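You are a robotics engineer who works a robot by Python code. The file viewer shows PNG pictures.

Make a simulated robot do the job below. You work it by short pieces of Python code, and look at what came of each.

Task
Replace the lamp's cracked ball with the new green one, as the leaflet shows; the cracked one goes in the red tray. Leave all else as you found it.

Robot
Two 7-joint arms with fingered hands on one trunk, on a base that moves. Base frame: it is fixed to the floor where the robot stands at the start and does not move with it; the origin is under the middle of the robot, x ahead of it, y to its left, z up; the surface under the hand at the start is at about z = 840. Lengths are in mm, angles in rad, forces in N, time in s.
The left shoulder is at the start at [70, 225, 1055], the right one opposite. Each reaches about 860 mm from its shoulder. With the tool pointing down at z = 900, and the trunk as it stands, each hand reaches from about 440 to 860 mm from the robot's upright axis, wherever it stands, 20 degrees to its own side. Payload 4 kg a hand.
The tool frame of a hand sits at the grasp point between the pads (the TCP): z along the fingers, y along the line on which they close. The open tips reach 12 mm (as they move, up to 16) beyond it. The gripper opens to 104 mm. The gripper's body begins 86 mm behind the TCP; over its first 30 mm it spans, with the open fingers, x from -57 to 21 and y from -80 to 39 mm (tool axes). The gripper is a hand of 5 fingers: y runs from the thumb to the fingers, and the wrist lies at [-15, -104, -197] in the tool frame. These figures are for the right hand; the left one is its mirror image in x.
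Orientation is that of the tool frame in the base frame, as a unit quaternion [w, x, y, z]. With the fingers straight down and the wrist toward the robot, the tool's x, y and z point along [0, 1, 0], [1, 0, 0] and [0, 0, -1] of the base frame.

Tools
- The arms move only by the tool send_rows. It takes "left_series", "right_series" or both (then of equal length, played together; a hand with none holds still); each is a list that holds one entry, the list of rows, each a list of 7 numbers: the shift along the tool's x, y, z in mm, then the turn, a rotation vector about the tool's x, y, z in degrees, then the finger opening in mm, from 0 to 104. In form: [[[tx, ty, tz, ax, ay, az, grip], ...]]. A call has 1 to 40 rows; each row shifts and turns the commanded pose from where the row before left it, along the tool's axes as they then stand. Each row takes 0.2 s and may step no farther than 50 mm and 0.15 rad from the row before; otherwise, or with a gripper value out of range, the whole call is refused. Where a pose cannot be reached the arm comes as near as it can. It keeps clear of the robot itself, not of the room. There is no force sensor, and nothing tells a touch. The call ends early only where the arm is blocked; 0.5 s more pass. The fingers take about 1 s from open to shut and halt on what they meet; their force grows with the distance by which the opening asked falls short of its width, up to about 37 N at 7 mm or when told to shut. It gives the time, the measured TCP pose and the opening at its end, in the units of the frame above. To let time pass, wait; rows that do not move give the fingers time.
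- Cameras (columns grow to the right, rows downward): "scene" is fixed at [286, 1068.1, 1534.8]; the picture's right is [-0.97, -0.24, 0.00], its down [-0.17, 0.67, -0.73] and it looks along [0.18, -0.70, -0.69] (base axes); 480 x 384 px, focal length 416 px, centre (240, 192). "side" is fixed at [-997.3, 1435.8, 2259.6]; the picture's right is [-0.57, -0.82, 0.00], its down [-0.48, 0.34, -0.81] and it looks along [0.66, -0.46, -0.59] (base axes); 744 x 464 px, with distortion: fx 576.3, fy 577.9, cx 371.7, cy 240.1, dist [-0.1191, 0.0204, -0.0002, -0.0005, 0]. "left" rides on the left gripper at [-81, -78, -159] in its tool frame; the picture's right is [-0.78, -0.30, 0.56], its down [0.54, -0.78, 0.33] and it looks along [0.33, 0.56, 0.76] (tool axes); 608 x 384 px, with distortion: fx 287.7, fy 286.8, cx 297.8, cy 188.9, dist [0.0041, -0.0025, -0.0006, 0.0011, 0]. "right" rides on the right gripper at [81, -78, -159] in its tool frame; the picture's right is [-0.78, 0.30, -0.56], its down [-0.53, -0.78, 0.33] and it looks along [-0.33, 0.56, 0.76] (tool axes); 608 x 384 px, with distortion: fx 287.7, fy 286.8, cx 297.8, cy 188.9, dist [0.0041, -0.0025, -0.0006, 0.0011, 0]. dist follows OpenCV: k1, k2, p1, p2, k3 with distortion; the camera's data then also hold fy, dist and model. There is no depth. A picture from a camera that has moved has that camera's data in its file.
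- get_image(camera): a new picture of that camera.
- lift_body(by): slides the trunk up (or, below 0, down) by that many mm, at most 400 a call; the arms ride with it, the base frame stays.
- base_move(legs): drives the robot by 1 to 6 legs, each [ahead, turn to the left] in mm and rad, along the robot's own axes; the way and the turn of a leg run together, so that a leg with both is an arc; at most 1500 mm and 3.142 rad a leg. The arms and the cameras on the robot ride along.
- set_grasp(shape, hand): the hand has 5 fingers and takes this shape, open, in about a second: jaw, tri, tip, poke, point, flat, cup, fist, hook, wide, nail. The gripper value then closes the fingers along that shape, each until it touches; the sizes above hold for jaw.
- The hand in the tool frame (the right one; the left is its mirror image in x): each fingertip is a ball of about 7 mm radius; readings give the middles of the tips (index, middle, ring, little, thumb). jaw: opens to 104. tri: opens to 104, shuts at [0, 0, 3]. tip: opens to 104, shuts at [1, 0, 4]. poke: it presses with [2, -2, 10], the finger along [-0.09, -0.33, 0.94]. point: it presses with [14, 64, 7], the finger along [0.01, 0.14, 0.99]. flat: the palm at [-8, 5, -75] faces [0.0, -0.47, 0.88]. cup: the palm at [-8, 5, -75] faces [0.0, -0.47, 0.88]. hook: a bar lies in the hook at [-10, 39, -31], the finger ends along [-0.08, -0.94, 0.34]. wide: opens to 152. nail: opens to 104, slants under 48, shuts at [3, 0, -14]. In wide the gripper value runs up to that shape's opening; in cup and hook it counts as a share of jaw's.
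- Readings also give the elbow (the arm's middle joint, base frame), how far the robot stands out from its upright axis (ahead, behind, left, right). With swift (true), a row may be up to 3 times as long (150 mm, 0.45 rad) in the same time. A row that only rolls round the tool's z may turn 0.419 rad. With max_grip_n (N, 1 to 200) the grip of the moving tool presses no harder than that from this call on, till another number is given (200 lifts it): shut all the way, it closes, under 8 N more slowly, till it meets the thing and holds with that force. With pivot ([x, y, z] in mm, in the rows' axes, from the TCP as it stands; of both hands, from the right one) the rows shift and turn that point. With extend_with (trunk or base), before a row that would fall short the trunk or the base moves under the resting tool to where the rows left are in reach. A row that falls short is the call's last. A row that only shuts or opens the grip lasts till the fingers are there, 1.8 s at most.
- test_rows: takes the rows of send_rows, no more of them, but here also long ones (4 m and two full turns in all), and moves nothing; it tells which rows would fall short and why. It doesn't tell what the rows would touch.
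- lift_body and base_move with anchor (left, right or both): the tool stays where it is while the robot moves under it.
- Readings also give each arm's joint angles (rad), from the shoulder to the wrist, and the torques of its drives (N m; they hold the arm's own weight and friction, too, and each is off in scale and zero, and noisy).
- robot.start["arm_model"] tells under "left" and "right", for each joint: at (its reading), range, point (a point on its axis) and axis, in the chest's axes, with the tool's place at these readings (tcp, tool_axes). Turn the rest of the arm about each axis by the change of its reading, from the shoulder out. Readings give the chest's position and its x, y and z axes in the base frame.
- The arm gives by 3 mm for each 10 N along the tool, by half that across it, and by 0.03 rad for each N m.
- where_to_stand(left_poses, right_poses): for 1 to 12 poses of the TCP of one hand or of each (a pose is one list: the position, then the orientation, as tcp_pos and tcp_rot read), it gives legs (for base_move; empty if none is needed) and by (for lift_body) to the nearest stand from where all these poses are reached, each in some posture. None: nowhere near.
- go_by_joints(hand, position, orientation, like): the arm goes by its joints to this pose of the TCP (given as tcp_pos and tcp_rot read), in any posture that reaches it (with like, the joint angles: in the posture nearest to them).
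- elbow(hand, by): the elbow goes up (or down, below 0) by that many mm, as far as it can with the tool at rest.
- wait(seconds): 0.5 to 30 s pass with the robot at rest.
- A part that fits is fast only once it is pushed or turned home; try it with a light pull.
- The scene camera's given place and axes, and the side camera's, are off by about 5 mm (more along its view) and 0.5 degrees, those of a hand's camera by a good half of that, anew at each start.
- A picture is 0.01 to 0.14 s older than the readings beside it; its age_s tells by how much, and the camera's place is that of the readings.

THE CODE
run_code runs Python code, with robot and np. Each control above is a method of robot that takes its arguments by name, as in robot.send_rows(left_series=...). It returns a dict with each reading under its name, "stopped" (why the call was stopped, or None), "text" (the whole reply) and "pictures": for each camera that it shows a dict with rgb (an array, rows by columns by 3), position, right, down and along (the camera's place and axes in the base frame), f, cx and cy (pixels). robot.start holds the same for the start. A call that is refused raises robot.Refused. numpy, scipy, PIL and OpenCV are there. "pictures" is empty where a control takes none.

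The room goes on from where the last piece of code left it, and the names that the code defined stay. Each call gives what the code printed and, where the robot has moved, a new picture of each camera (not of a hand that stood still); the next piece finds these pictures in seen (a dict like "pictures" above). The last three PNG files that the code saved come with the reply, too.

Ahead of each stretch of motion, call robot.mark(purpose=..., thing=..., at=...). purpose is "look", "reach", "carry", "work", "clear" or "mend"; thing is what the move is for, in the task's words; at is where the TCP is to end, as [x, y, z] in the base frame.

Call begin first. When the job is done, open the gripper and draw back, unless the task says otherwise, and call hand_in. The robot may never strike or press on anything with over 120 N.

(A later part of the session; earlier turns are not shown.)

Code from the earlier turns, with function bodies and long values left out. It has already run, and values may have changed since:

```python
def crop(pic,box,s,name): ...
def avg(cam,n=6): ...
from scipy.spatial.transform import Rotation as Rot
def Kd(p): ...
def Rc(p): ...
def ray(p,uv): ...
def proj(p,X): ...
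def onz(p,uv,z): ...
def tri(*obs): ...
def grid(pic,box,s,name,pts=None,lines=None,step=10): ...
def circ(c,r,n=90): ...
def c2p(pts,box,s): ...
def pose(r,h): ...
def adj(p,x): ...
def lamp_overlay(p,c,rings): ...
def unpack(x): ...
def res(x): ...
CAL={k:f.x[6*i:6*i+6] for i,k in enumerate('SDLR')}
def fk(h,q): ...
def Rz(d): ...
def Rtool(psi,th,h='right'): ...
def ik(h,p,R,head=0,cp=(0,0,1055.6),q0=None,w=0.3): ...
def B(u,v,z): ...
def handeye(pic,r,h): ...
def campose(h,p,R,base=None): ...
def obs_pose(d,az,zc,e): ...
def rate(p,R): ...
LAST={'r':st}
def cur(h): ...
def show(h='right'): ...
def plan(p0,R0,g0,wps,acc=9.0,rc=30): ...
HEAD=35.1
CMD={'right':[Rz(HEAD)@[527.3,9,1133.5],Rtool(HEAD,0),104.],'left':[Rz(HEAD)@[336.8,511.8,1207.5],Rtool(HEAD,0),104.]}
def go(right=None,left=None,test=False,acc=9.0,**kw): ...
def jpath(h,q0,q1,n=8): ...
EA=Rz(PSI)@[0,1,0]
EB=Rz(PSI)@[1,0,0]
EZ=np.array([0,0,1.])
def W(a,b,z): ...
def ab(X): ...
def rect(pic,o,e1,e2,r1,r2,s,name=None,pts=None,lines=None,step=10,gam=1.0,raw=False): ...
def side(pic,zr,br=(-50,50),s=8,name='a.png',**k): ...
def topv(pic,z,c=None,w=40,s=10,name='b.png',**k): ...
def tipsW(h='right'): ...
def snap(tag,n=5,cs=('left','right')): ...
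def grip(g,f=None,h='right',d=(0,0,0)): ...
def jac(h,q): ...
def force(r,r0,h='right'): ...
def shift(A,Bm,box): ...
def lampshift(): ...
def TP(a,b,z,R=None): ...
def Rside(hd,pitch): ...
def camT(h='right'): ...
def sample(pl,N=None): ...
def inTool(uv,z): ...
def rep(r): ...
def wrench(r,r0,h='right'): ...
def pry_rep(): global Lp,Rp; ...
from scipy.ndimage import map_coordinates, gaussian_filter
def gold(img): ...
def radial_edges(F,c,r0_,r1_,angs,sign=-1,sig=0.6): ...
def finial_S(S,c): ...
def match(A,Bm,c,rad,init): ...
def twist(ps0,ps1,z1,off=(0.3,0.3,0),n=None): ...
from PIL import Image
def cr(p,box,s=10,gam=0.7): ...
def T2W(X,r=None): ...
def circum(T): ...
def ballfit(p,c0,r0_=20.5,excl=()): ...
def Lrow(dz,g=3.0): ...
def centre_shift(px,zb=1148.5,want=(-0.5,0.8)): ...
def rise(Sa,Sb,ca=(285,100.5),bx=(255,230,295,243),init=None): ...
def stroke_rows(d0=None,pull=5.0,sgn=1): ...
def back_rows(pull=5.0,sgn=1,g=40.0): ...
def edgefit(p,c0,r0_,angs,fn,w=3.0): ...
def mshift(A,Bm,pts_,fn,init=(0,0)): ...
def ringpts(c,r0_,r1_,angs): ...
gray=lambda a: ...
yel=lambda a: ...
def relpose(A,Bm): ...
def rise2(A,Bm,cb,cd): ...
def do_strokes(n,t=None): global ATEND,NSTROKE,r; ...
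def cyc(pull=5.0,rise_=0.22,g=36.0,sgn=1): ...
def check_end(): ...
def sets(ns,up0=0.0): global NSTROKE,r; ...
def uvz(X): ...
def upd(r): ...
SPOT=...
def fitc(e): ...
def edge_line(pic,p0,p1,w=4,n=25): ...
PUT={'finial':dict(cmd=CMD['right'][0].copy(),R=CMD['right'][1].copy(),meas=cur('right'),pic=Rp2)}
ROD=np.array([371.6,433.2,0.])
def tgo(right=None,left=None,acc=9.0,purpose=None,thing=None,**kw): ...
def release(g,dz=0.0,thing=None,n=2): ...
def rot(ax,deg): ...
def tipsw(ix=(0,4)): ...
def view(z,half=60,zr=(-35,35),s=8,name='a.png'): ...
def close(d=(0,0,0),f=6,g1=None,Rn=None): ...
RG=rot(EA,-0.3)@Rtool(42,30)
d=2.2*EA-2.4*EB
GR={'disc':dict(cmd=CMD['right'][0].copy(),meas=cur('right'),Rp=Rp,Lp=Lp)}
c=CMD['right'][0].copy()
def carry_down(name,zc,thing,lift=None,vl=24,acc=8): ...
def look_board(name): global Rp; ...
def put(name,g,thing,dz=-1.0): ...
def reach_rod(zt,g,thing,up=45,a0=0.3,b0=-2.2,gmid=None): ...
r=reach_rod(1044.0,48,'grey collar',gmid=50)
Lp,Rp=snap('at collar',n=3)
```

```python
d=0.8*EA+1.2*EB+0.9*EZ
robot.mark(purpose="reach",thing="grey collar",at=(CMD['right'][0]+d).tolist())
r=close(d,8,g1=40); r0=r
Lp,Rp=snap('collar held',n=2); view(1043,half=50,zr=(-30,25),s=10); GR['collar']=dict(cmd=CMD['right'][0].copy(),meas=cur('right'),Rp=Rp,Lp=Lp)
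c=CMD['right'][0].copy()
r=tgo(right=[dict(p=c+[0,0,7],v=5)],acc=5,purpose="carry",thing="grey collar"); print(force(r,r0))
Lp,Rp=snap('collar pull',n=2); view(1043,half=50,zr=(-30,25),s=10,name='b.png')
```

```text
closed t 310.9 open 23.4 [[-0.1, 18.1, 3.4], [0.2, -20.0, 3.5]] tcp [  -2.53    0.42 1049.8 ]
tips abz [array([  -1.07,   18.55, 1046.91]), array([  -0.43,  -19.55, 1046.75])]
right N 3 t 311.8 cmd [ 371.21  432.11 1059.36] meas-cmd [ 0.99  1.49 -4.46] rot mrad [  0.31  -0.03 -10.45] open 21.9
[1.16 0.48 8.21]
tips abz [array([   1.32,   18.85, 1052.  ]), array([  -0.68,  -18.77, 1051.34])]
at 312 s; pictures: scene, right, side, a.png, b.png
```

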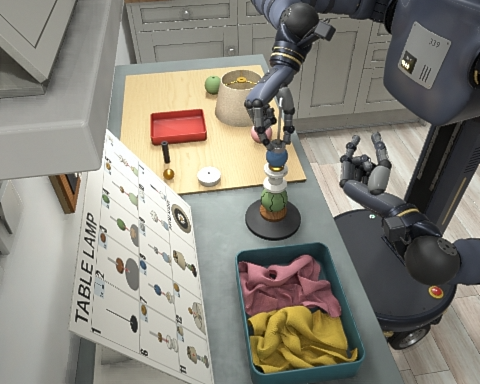

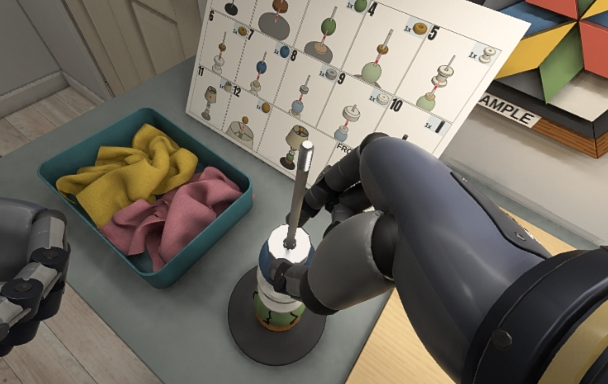

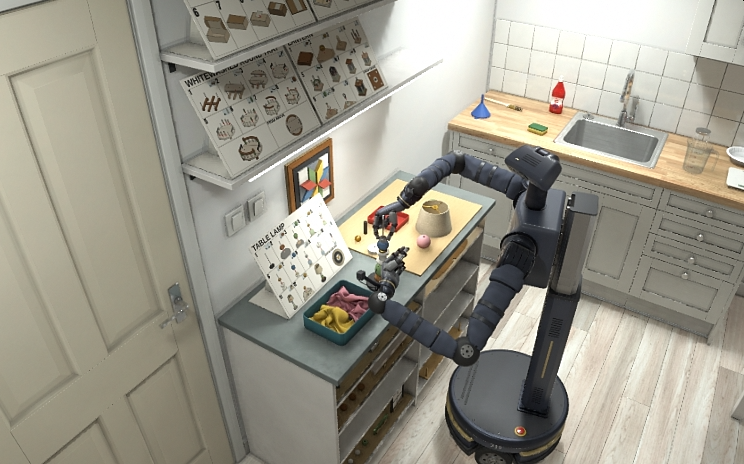

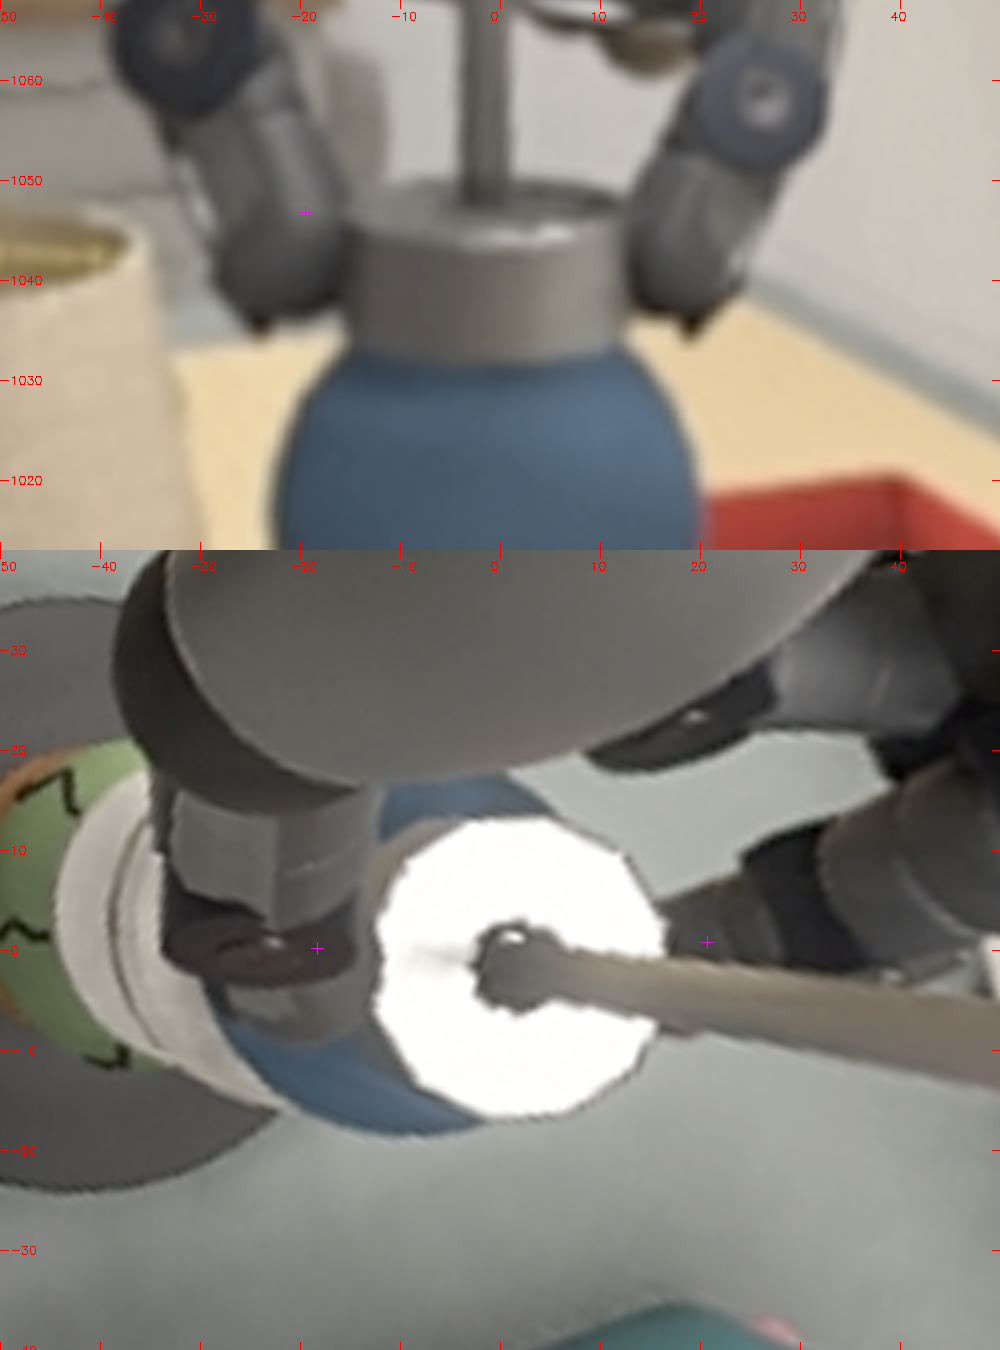

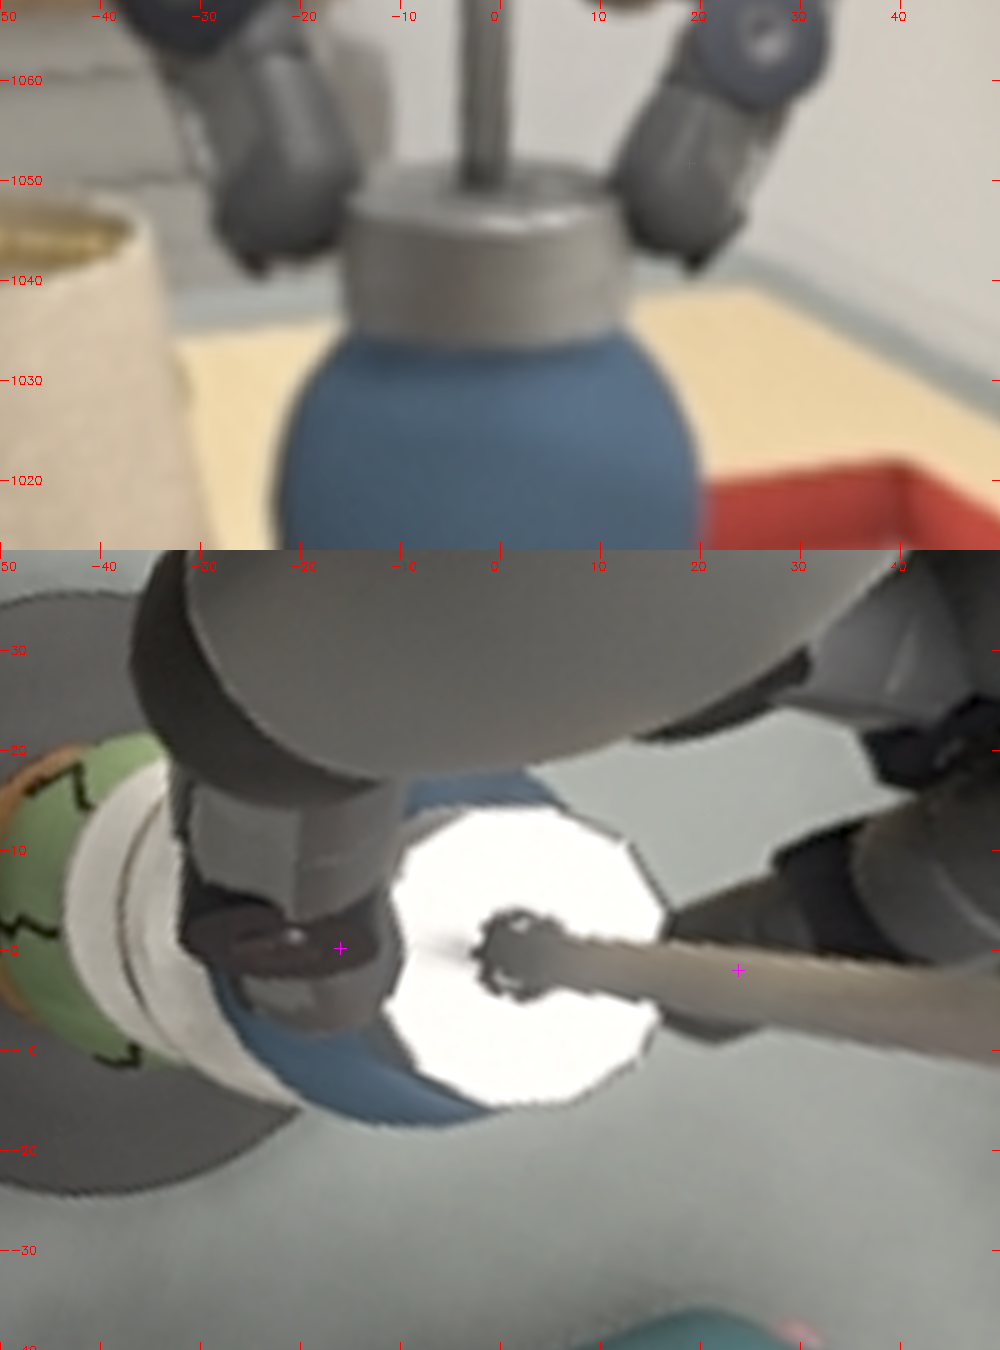

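```python
PV=np.array([0,-0.8,7.0])
def rows_of(poses,h='right'):
    p,R,_=CMD[h]; rows=[]
    for q,Rq,g in poses:
        rows.append([*map(float,R.T@(q-p)),*map(float,np.degrees(Rot.from_matrix(R.T@Rq).as_rotvec())),float(g)]); p,R=q,Rq
    return rows
NUT=GR['collar']['cmd']+RG@PV; print(NUT,ab(NUT))
def NP(psi,dz=0.0,g=0.0):
    R=Rz(psi-42)@RG; return (NUT+[0,0,dz]-R@PV,R,g)
for sg in (1,-1):
    t_=robot.test_rows(right_series=[rows_of([NP(42+sg*8*i) for i in range(1,22)])]); print(sg,t_['text'][:420])
print(LAST['r']['right_joint angles'],LAST['r']['chest position'])
q=LAST['r']['right_joint angles']
for psi in range(42,-80,-15):
    p_,R_,_=NP(psi); q,e_,el,wr,mg=ik('right',p_,R_,HEAD,np.array(LAST['r']['chest position']),q0=q); print(psi,q,round(e_,1),el.round(),wr.round())
```

```text
[ 368.3   434.2  1046.29] [   2.95   -1.78 1046.29]
1 right hand would fall short: row 7, 8, 9, 10, 11, 12, 13, 14, 15, 16, 17, 18, 19, 20, 21 (row 7: joint 7 at its end (1 is at the shoulder); short by 1.0 mm and 0.105 rad; no clear posture reaches the last pose from here; with extend_with the robot looks for a place from which the rows are in reach)
right fingertips at the last pose, as now bent (base frame): [[352.0, 427.0, 1047.0], [352.0, 471.0, 1096.0], [343.0, 48
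-1 right hand would fall short: row 11, 12, 13, 14, 15, 16, 17, 18, 19, 20, 21 (row 11: the arm would meet the robot's body; short by 0.0 mm and 0.105 rad; no clear posture reaches the last pose from here; with extend_with the robot looks for a place from which the rows are in reach)
right fingertips at the last pose, as now bent (base frame): [[357.0, 421.0, 1046.0], [339.0, 460.0, 1096.0], [324.0, 472.0, 1094.0], [315
[1.712, 0.237, -1.48, 1.635, -1.995, 1.089, -1.548] [0.3, 1.0, 1132.6]
42 [ 1.71  0.24 -1.48  1.64 -2.    1.08 -1.56] 0.0 [ 485.   -7. 1178.] [ 368.  279. 1215.]
27 [ 1.74  0.18 -1.51  1.68 -2.12  1.27 -1.22] 0.0 [ 474.   11. 1190.] [ 328.  284. 1215.]
12 [ 1.77  0.08 -1.53  1.66 -2.16  1.47 -0.95] 0.0 [ 456.   37. 1200.] [ 290.  300. 1215.]
-3 [ 1.8  -0.03 -1.55  1.57 -2.15  1.67 -0.73] 0.0 [ 431.   67. 1207.] [ 258.  325. 1215.]
-18 [ 1.8  -0.16 -1.55  1.43 -2.12  1.84 -0.56] 0.0 [ 402.   96. 1207.] [ 233.  357. 1215.]
-33 [ 1.83 -0.29 -1.59  1.24 -2.03  1.96 -0.4 ] 0.0 [ 367.  122. 1213.] [ 218.  395. 1215.]
-48 [ 1.91 -0.35 -1.7   1.11 -1.82  1.96 -0.21] 15.2 [ 345.  130. 1232.] [ 221.  414. 1218.]
-63 [ 1.95 -0.35 -1.75  1.07 -1.66  1.96 -0.03] 40.8 [ 342.  128. 1242.] [ 235.  418. 1224.]
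-78 [ 1.97 -0.35 -1.78  1.01 -1.5   1.96  0.16] 63.8 [ 341.  126. 1247.] [ 252.  424. 1231.]
at 312 s; pictures: scene, side
```

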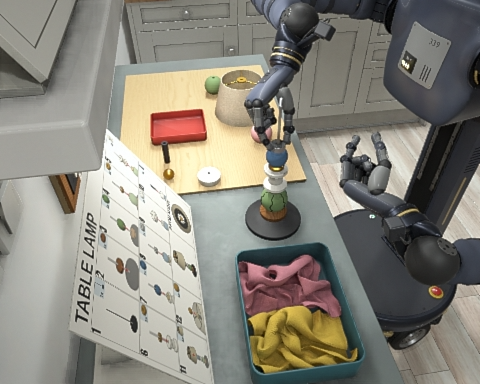

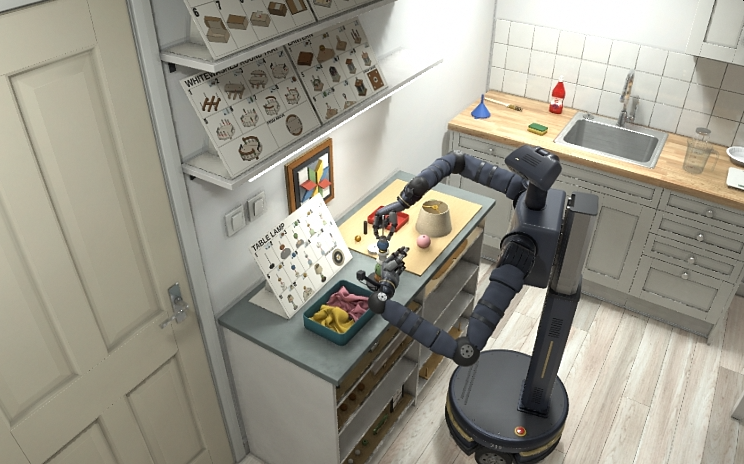

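```python
def ease(n,k=0.55):
    s=np.linspace(0,1,n+1)[1:]; return k*(1-np.cos(np.pi*s))/2+(1-k)*s
def run_poses(poses,purpose,thing,**kw):
    rows=rows_of(poses); sw={'swift':True} if kw.get('swift') else {}
    t_=robot.test_rows(right_series=[rows])
    if 'every row is in reach' not in t_['text']: raise RuntimeError(t_['text'][:400])
    robot.mark(purpose=purpose,thing=thing,at=[float(x) for x in poses[-1][0]])
    r=upd(robot.send_rows(right_series=[rows],**kw)); CMD['right']=[poses[-1][0].copy(),poses[-1][1],float(poses[-1][2])]
    pm,Rm=pose(r,'right'); print('t',r['time'],'meas-cmd',pm-CMD['right'][0],'open',r['right_opening'],np.array(r['right_fingertips'])[[0,4]].tolist())
    if r.get('stopped') or LAST['short']: raise RuntimeError('fell short')
    return r
def swing(p0_,p1_,z0,z1,g,n): return [NP(p0_+(p1_-p0_)*s,z0+(z1-z0)*s,g) for s in ease(n)]
Lref=Lp; Sref=avg('scene',6); Rnut0=Rp
poses=[NP(42,6.5,44),NP(42,4,44)]+swing(42,-33,4,-1,44,6)
r=run_poses(poses,"reach","grey collar",swift=True)
Lp,Rp=snap('nut start',n=2); view(1043,half=50,zr=(-30,25),s=10)
```

```text
t 314.7 meas-cmd [ 0.26  1.95 -0.06] open 44.3 [[0.6, 28.6, 4.5], [-0.1, -30.0, 3.2]]
tips abz [array([ -24.42,    6.42, 1047.82]), array([  31.98,   -9.54, 1048.36])]
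at 315 s; pictures: scene, right, side, a.png
```

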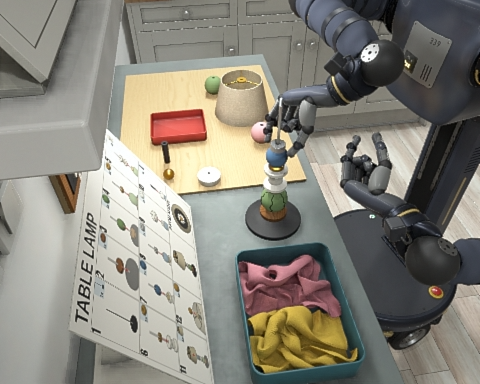

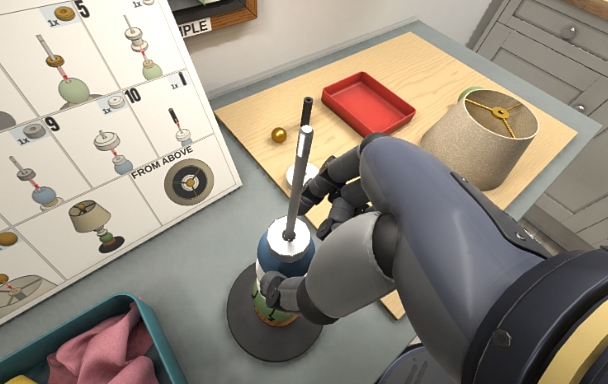

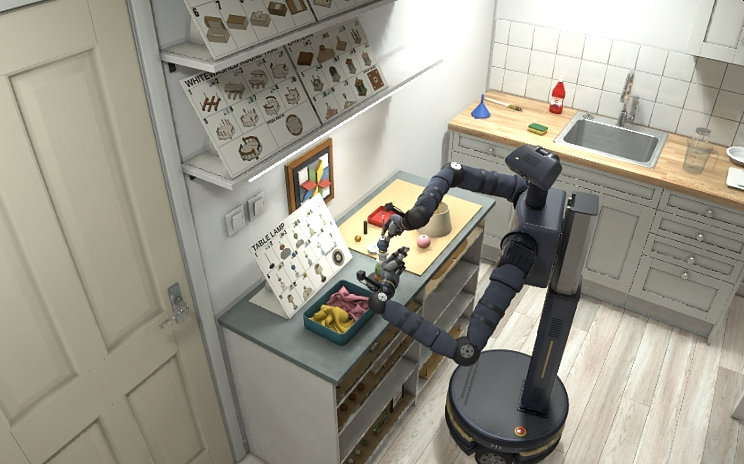

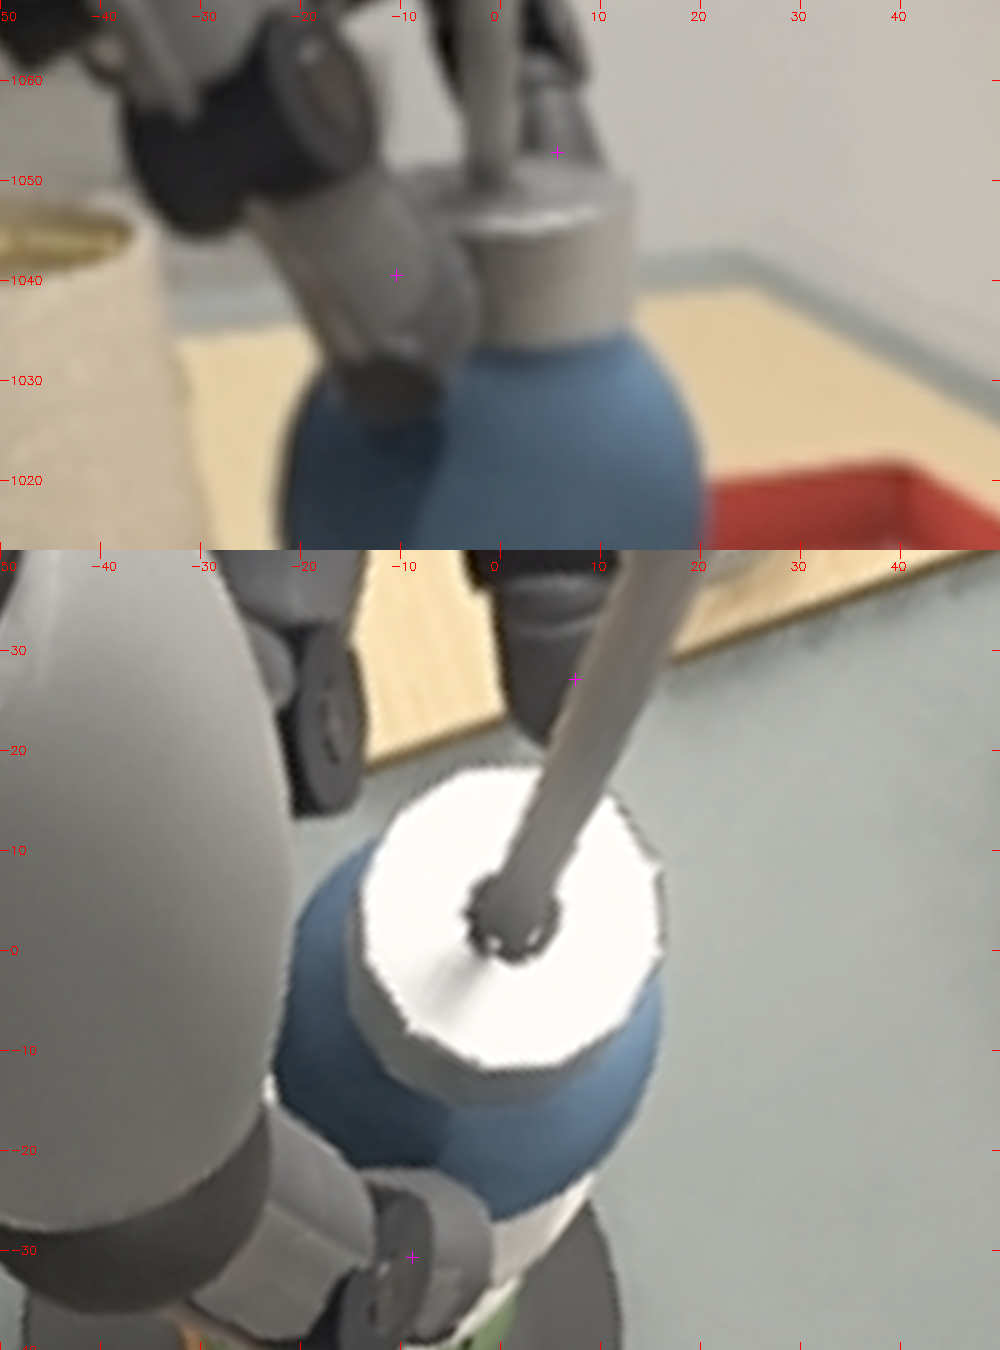

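```python
PV=np.array([0.2,-0.8,3.5]); NUT=W(-1.2,-2.7,0); NUT[2]=1050.3+(RG@PV)[2]
poses=[NP(-33,0,40),NP(-33,0,0),NP(-33,0.02,0)]+swing(-33,42,0,0.2,0,7)
r=run_poses(poses,"work","grey collar",swift=True,max_grip_n=12)
Lp,Rp=snap('nut 75',n=3); view(1043,half=50,zr=(-30,25),s=10); Sx=avg('scene',6)
Image.fromarray(np.hstack([side(Lref,(835,1060),(-65,45),5,None,gam=0.8),side(Lp,(835,1060),(-65,45),5,None,gam=0.8)])).save('b.png'); print(shift(Sref,Sx,(250,225,298,242)))
```

```text
t 318.2 meas-cmd [ 1.63  1.9  -1.1 ] open 24.3 [[0.6, 17.0, 3.9], [0.7, -20.2, 2.1]]
tips abz [array([  -0.35,   17.61, 1046.52]), array([  -1.11,  -19.61, 1047.72])]
[ 0.01 -0.03  1.  ]
at 318 s; pictures: scene, right, side, a.png, b.png
```

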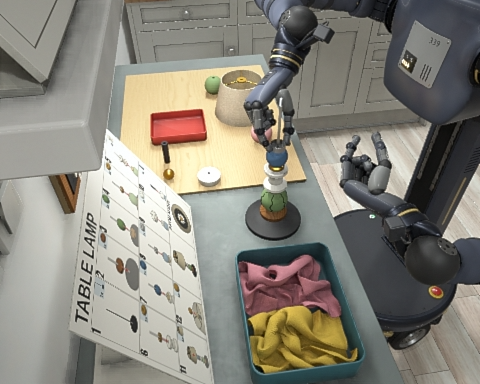

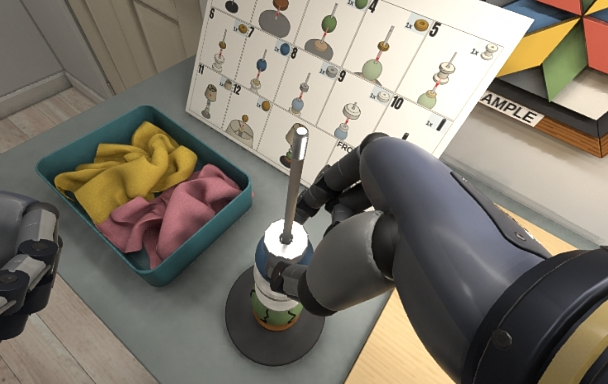

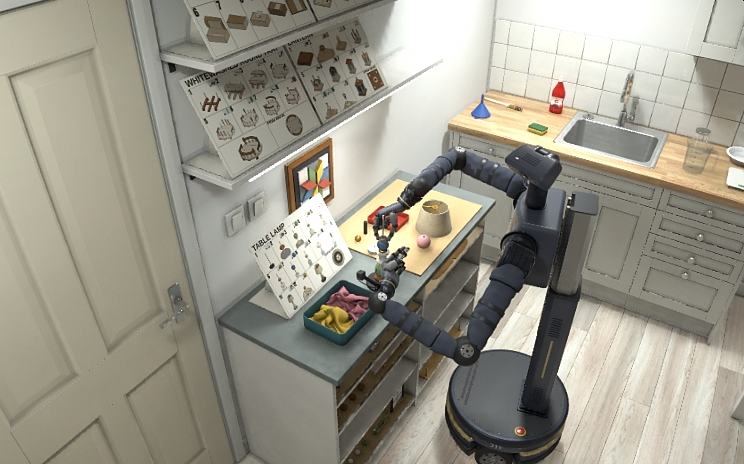

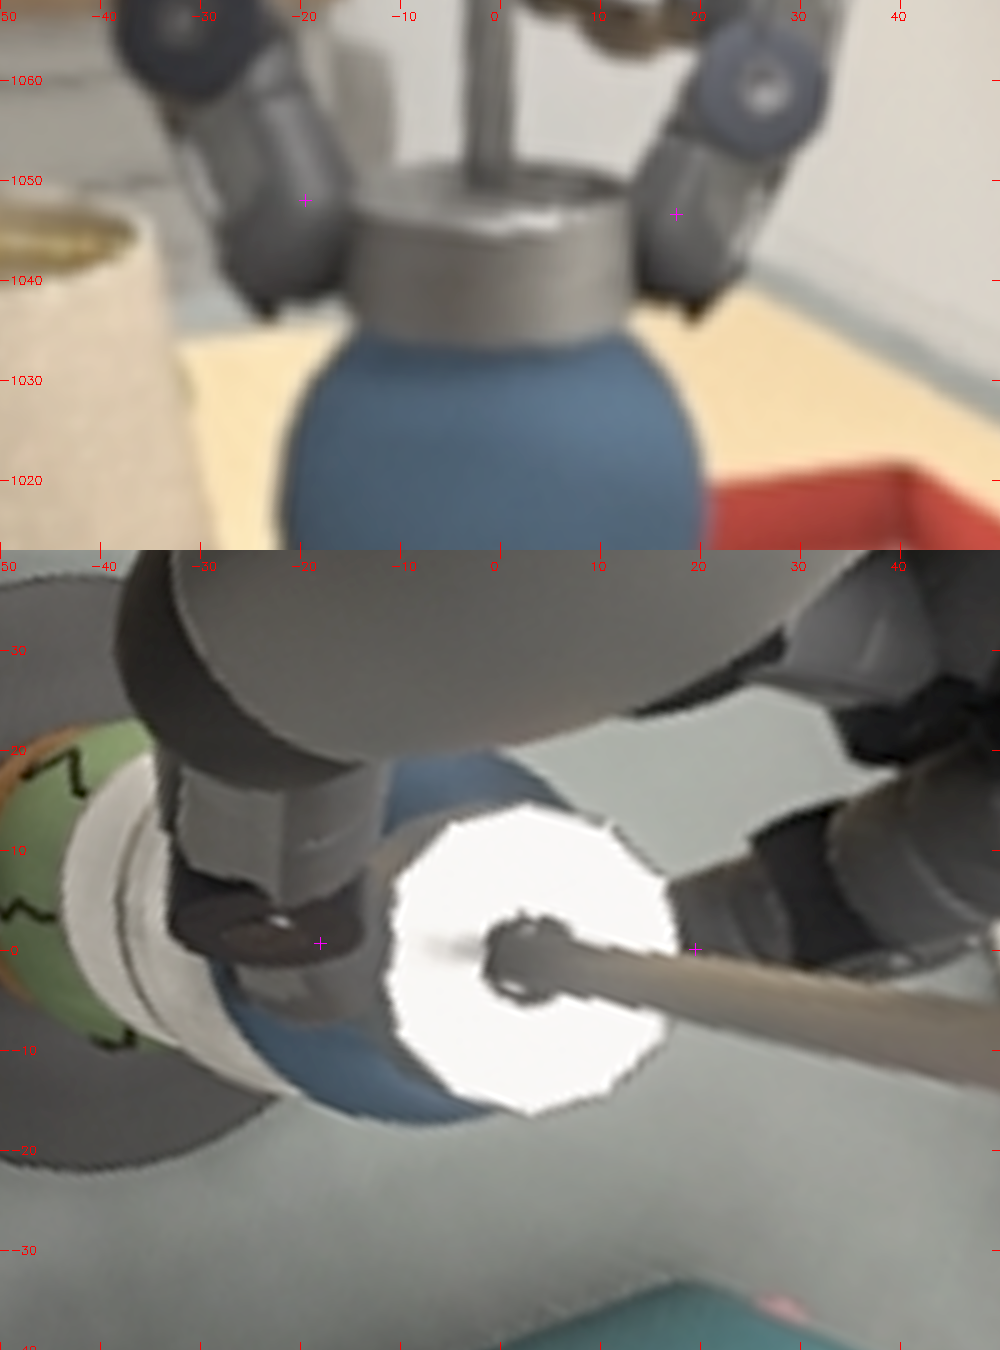

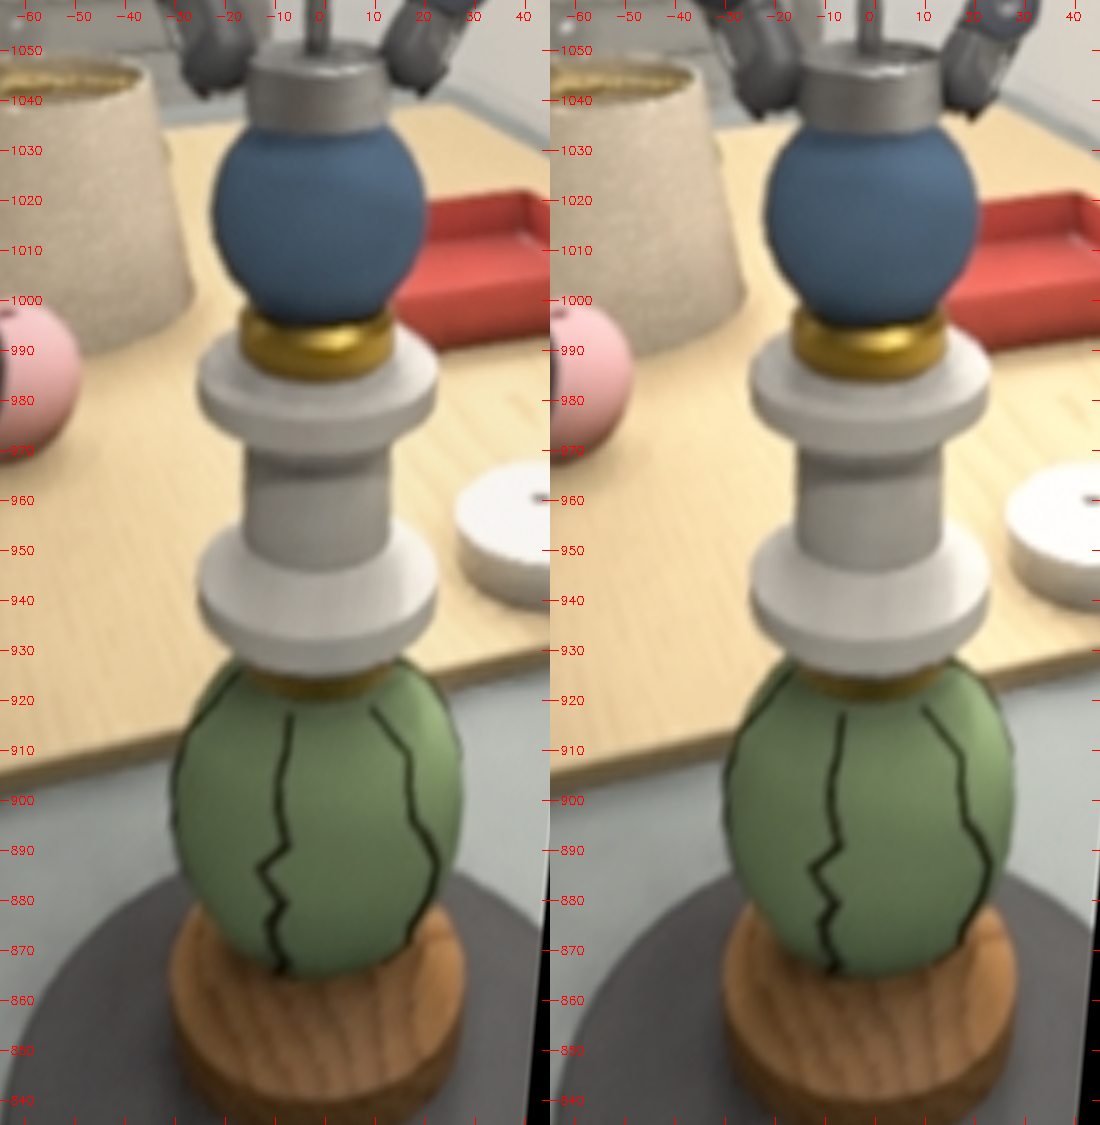

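```python
def vedge(Lp,z0,z1,fn,b=(-7,0)):
    a,u,v=rect(Lp,ROD,EB,EZ,b,(z0,z1),10,raw=True); pr=gaussian_filter(fn(a.astype(float)).mean(1),4); g=np.abs(np.gradient(pr)); g=np.maximum(g-0.6*g.max(),0); return (g*v).sum()/g.sum()
blu=lambda a:(a[...,2]-a[...,0])/(a.sum(2)+20)
def nutz(Lp,hi=1042): return vedge(Lp,1028,hi,blu)-vedge(Lp,980,988.5,blu)
NZ0=nutz(Lref); print('ref',NZ0,'now',nutz(Lp)-NZ0)
NDEG=75.0; nz=0.2
def ncycle(sgn=1,pa=-33,pb=87):
    global nz,NDEG
    s,e=(pa,pb) if sgn>0 else (pb,pa)
    P_=[NP(e,nz+0.02,42)]+swing(e,s,nz,nz,42,7)+[NP(s,nz+0.02,0),NP(s,nz,0)]+swing(s,e,nz,nz+sgn*0.33,0,9); nz+=sgn*0.33; NDEG+=sgn*(pb-pa); return P_
poses=swing(42,87,nz,nz+0.1,0,5); nz+=0.1; NDEG+=45
poses+=ncycle()
r=run_poses(poses,"work","grey collar",swift=True); Lp=adj(avg('left',2),CAL['L']); print('deg',NDEG,'rise',nutz(Lp)-NZ0)
r=run_poses(ncycle()+ncycle(),"work","grey collar",swift=True); Lp,Rp=snap('nut',n=2); print('deg',NDEG,'rise',nutz(Lp)-NZ0)
view(1043,half=50,zr=(-30,25),s=10); Sx=avg('scene',4); print(shift(Sref,Sx,(250,225,298,242)))
```

```text
ref 48.78453153442638 now 0.0067992533187180015
t 325.1 meas-cmd [2.14 2.22 0.47] open 22.6 [[0.2, 19.2, 3.5], [0.1, -21.0, 3.2]]
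deg 240.0 rise 0.4733777599600444
t 336.4 meas-cmd [ 2.24  2.52 -0.79] open 23.4 [[0.1, 16.8, 4.2], [-0.4, -20.4, 2.4]]
deg 480.0 rise 1.0035552037019215
tips abz [array([  11.7 ,   13.04, 1047.32]), array([ -15.26,  -12.62, 1048.42])]
[-0.21 -0.04  0.98]
at 336 s; pictures: scene, right, side, a.png
```

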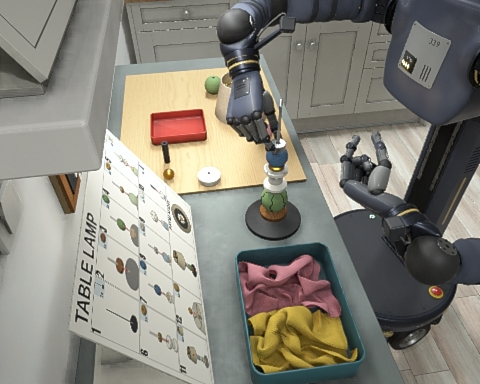

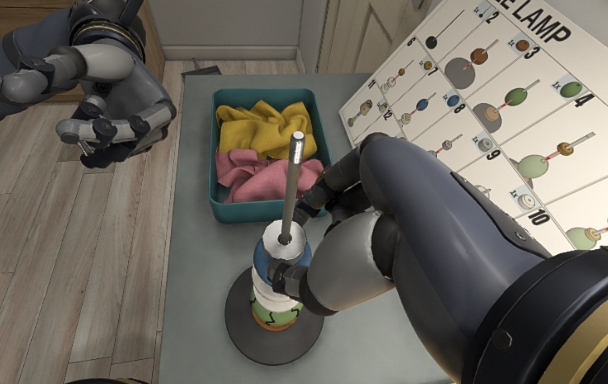

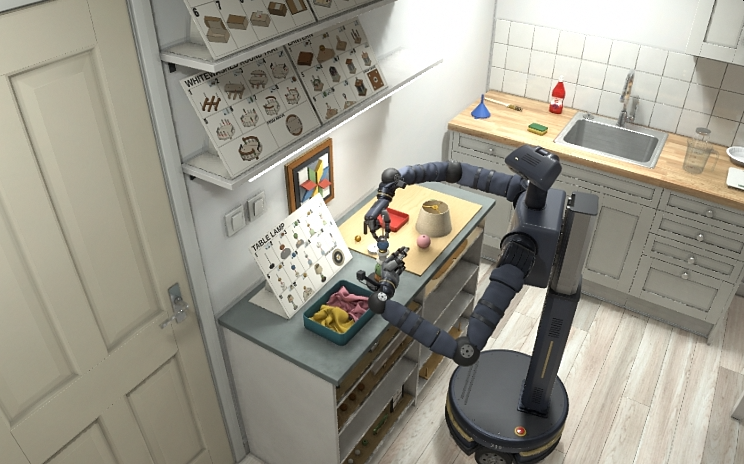

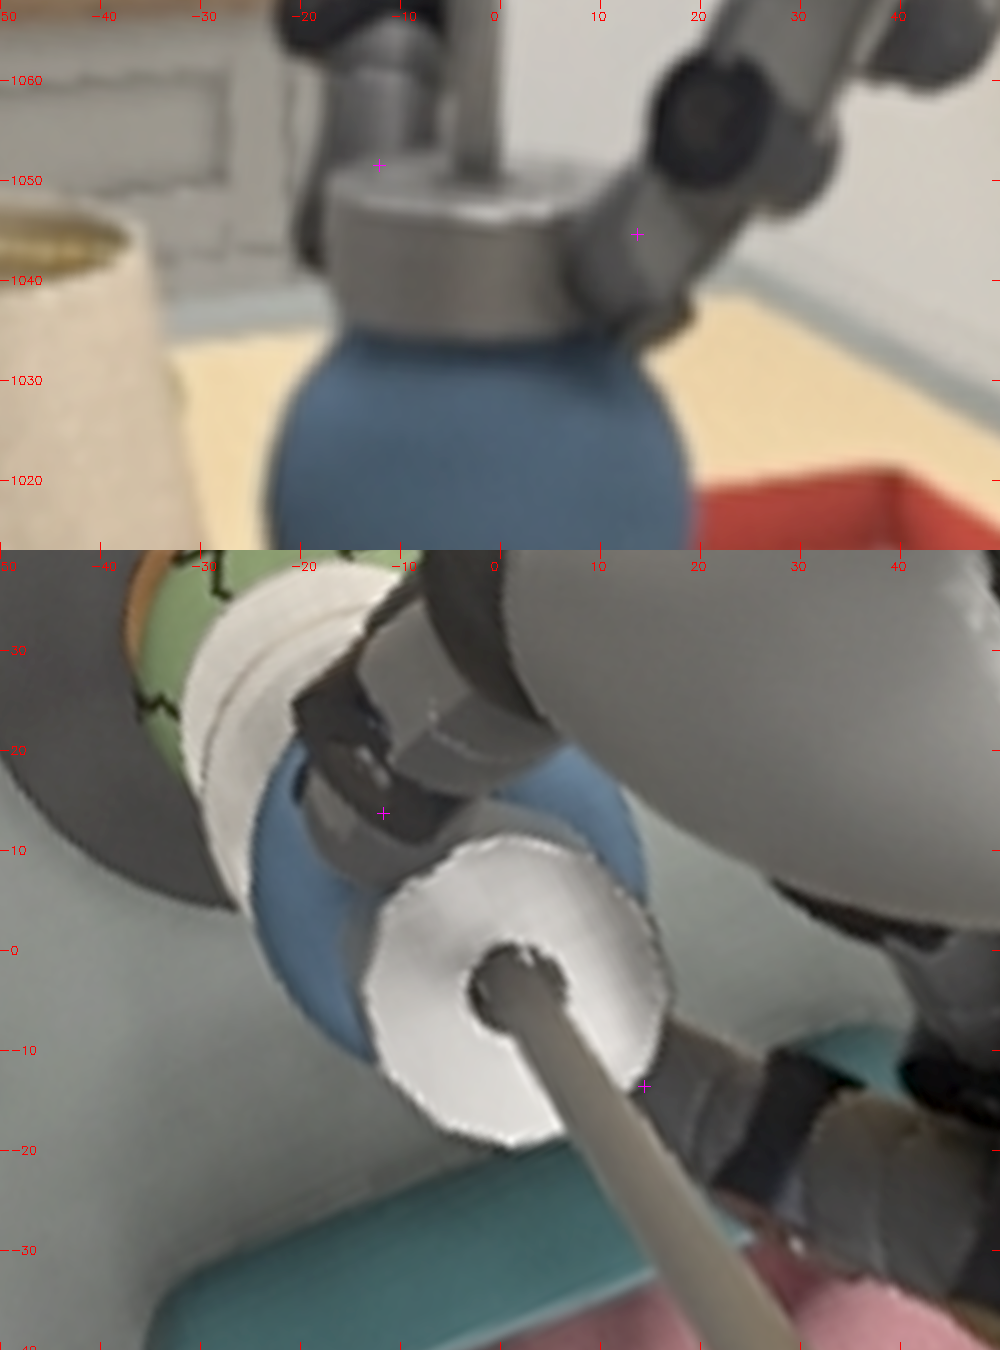

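```python
def ncycle(sgn=1,pa=-33,pb=87,pull=0.0):
    global nz,NDEG,PULL
    s,e=(pa,pb) if sgn>0 else (pb,pa)
    P_=[NP(e,nz+0.02,42)]+swing(e,s,nz,nz,42,7)+[NP(s,nz+0.02,0),NP(s,nz,0)]+swing(s,e,nz,nz+sgn*0.3+pull,0,9); nz+=sgn*0.3; NDEG+=sgn*(pb-pa); return P_
last=1.0
for pl_ in ((0,0),(0,3.0),(3.0,),(3.0,),(3.0,),(3.0,)):
    poses=[]
    for pu in pl_: poses+=ncycle(pull=pu)
    r=run_poses(poses,"work","grey collar",swift=True); Lp=adj(avg('left',2),CAL['L']); ri=nutz(Lp)-NZ0; print('deg',NDEG,'rise %.2f'%ri)
    if ri-last>0.33*len(pl_)+0.9 or ri-last<0.05: break
    last=ri
Lp,Rp=snap('nut',n=2); view(1045,half=50,zr=(-30,25),s=10); Sx=avg('scene',4); print(shift(Sref,Sx,(250,225,298,242)))
```

```text
t 348.3 meas-cmd [2.44 3.42 0.81] open 23.9 [[0.7, 16.7, 3.8], [0.1, -20.2, 4.0]]
deg 720.0 rise 2.05
t 360.4 meas-cmd [ 1.14  1.12 -1.09] open 22.5 [[1.6, 17.9, 4.3], [0.3, -20.0, 3.0]]
deg 960.0 rise 2.60
t 365.7 meas-cmd [ 1.34  1.32 -1.09] open 24.9 [[0.2, 17.4, 4.1], [0.3, -20.0, 3.0]]
deg 1080.0 rise 3.42
t 371.1 meas-cmd [ 1.24  1.42 -1.09] open 24.1 [[-0.3, 16.5, 4.6], [1.2, -21.5, 2.9]]
deg 1200.0 rise 3.62
t 376.3 meas-cmd [ 3.04  1.92 -1.59] open 24.1 [[-0.3, 16.5, 4.6], [-0.9, -21.6, 1.6]]
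deg 1320.0 rise 3.90
t 381.3 meas-cmd [ 1.54  0.82 -0.89] open 22.7 [[0.8, 18.6, 3.5], [-1.2, -18.8, 2.2]]
deg 1440.0 rise 4.62
tips abz [array([  12.39,   12.41, 1053.5 ]), array([ -15.59,  -12.51, 1053.58])]
[-0.18 -0.03  0.98]
at 381 s; pictures: scene, right, side, a.png
```

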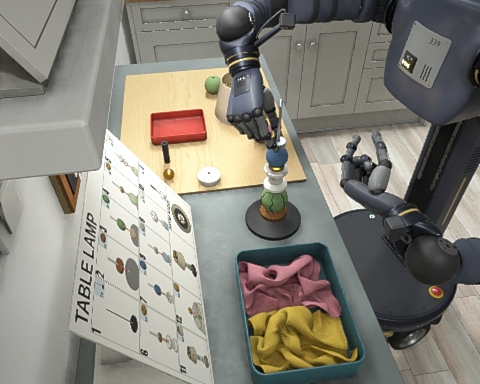

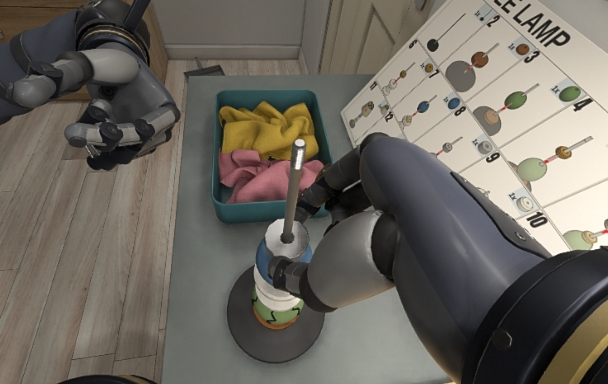

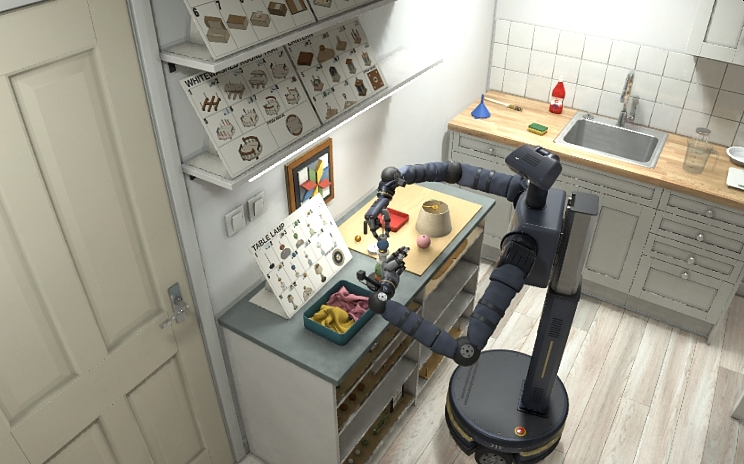

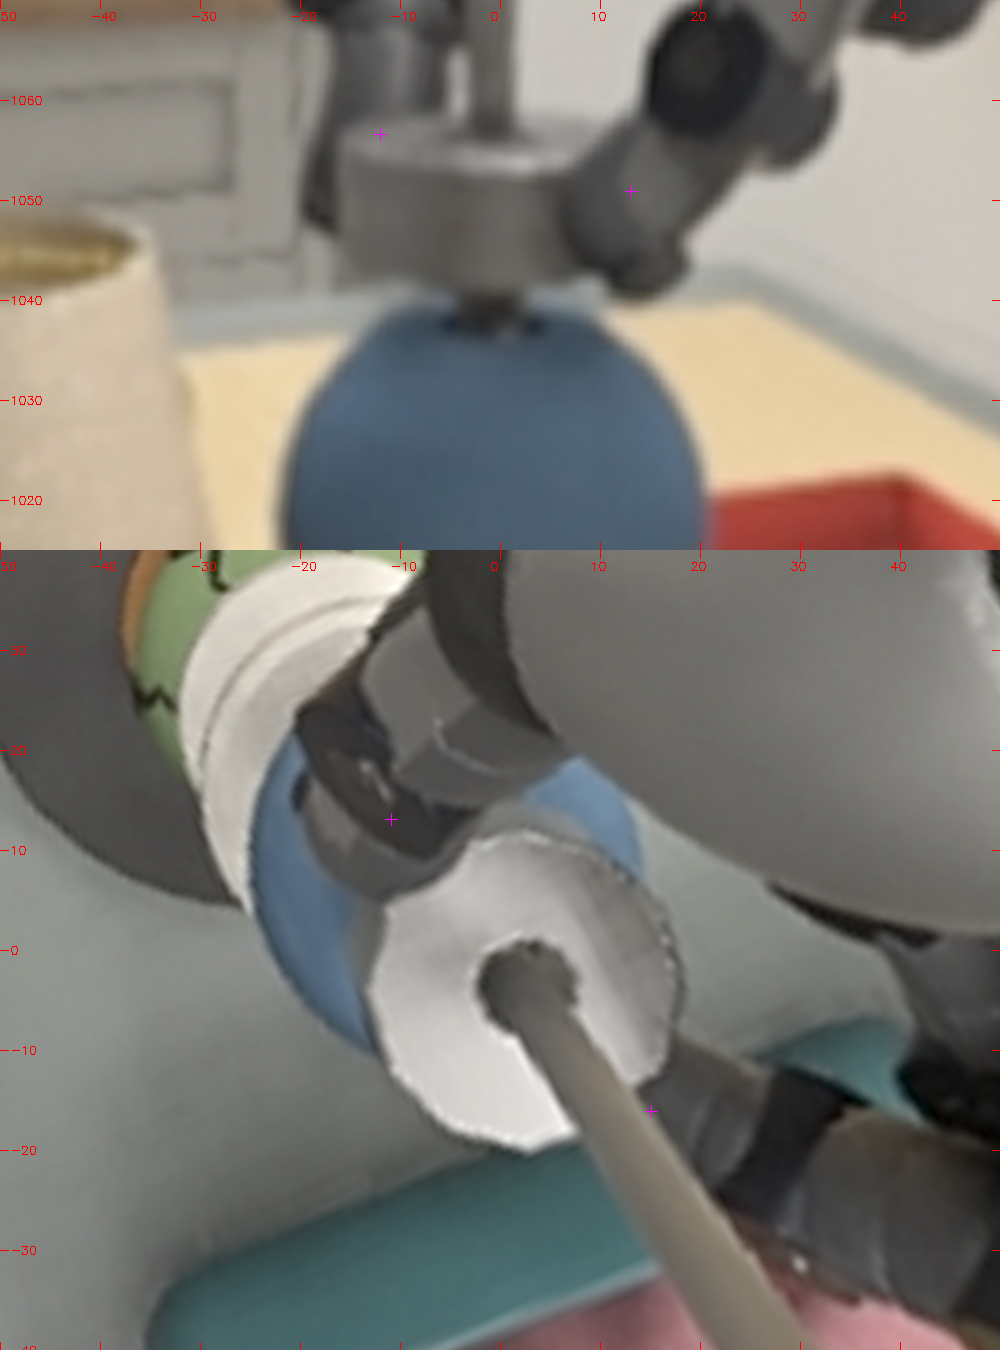

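```python
print(NDEG,nz,cur('right')[0]); NUT_OFF=dict(NUT=NUT.copy(),PV=PV.copy(),NZ0=NZ0,Lref=Lref)
z0=nz+3.0
w=[dict(p=NP(87,z0+16)[0],R=NP(87)[1],v=10,rc=0)]+[dict(p=NP(ps_,z0+16+(87-ps_)/45*102)[0],R=NP(ps_)[1],v=36,rc=0) for ps_ in (72,57,42)]
r=tgo(right=w,acc=7,purpose="carry",thing="grey collar")
Lp,Rp=snap('collar up',n=2); view(1165,half=50,zr=(-30,25),s=10); GR['collar']['up']=dict(cmd=CMD['right'][0].copy(),meas=cur('right'),Rp=Rp,Lp=Lp)
```

```text
1440.0 3.6899999999999995 [ 373.9  432.  1056.1]
right N 14 t 384.3 cmd [ 372.27  429.6  1174.99] meas-cmd [ 0.93  1.5  -0.19] rot mrad [ 1.25 -0.46 -6.93] open 22.8
tips abz [array([  -0.32,   18.42, 1172.29]), array([  -0.67,  -19.48, 1171.92])]
at 384 s; pictures: scene, right, side, a.png
```

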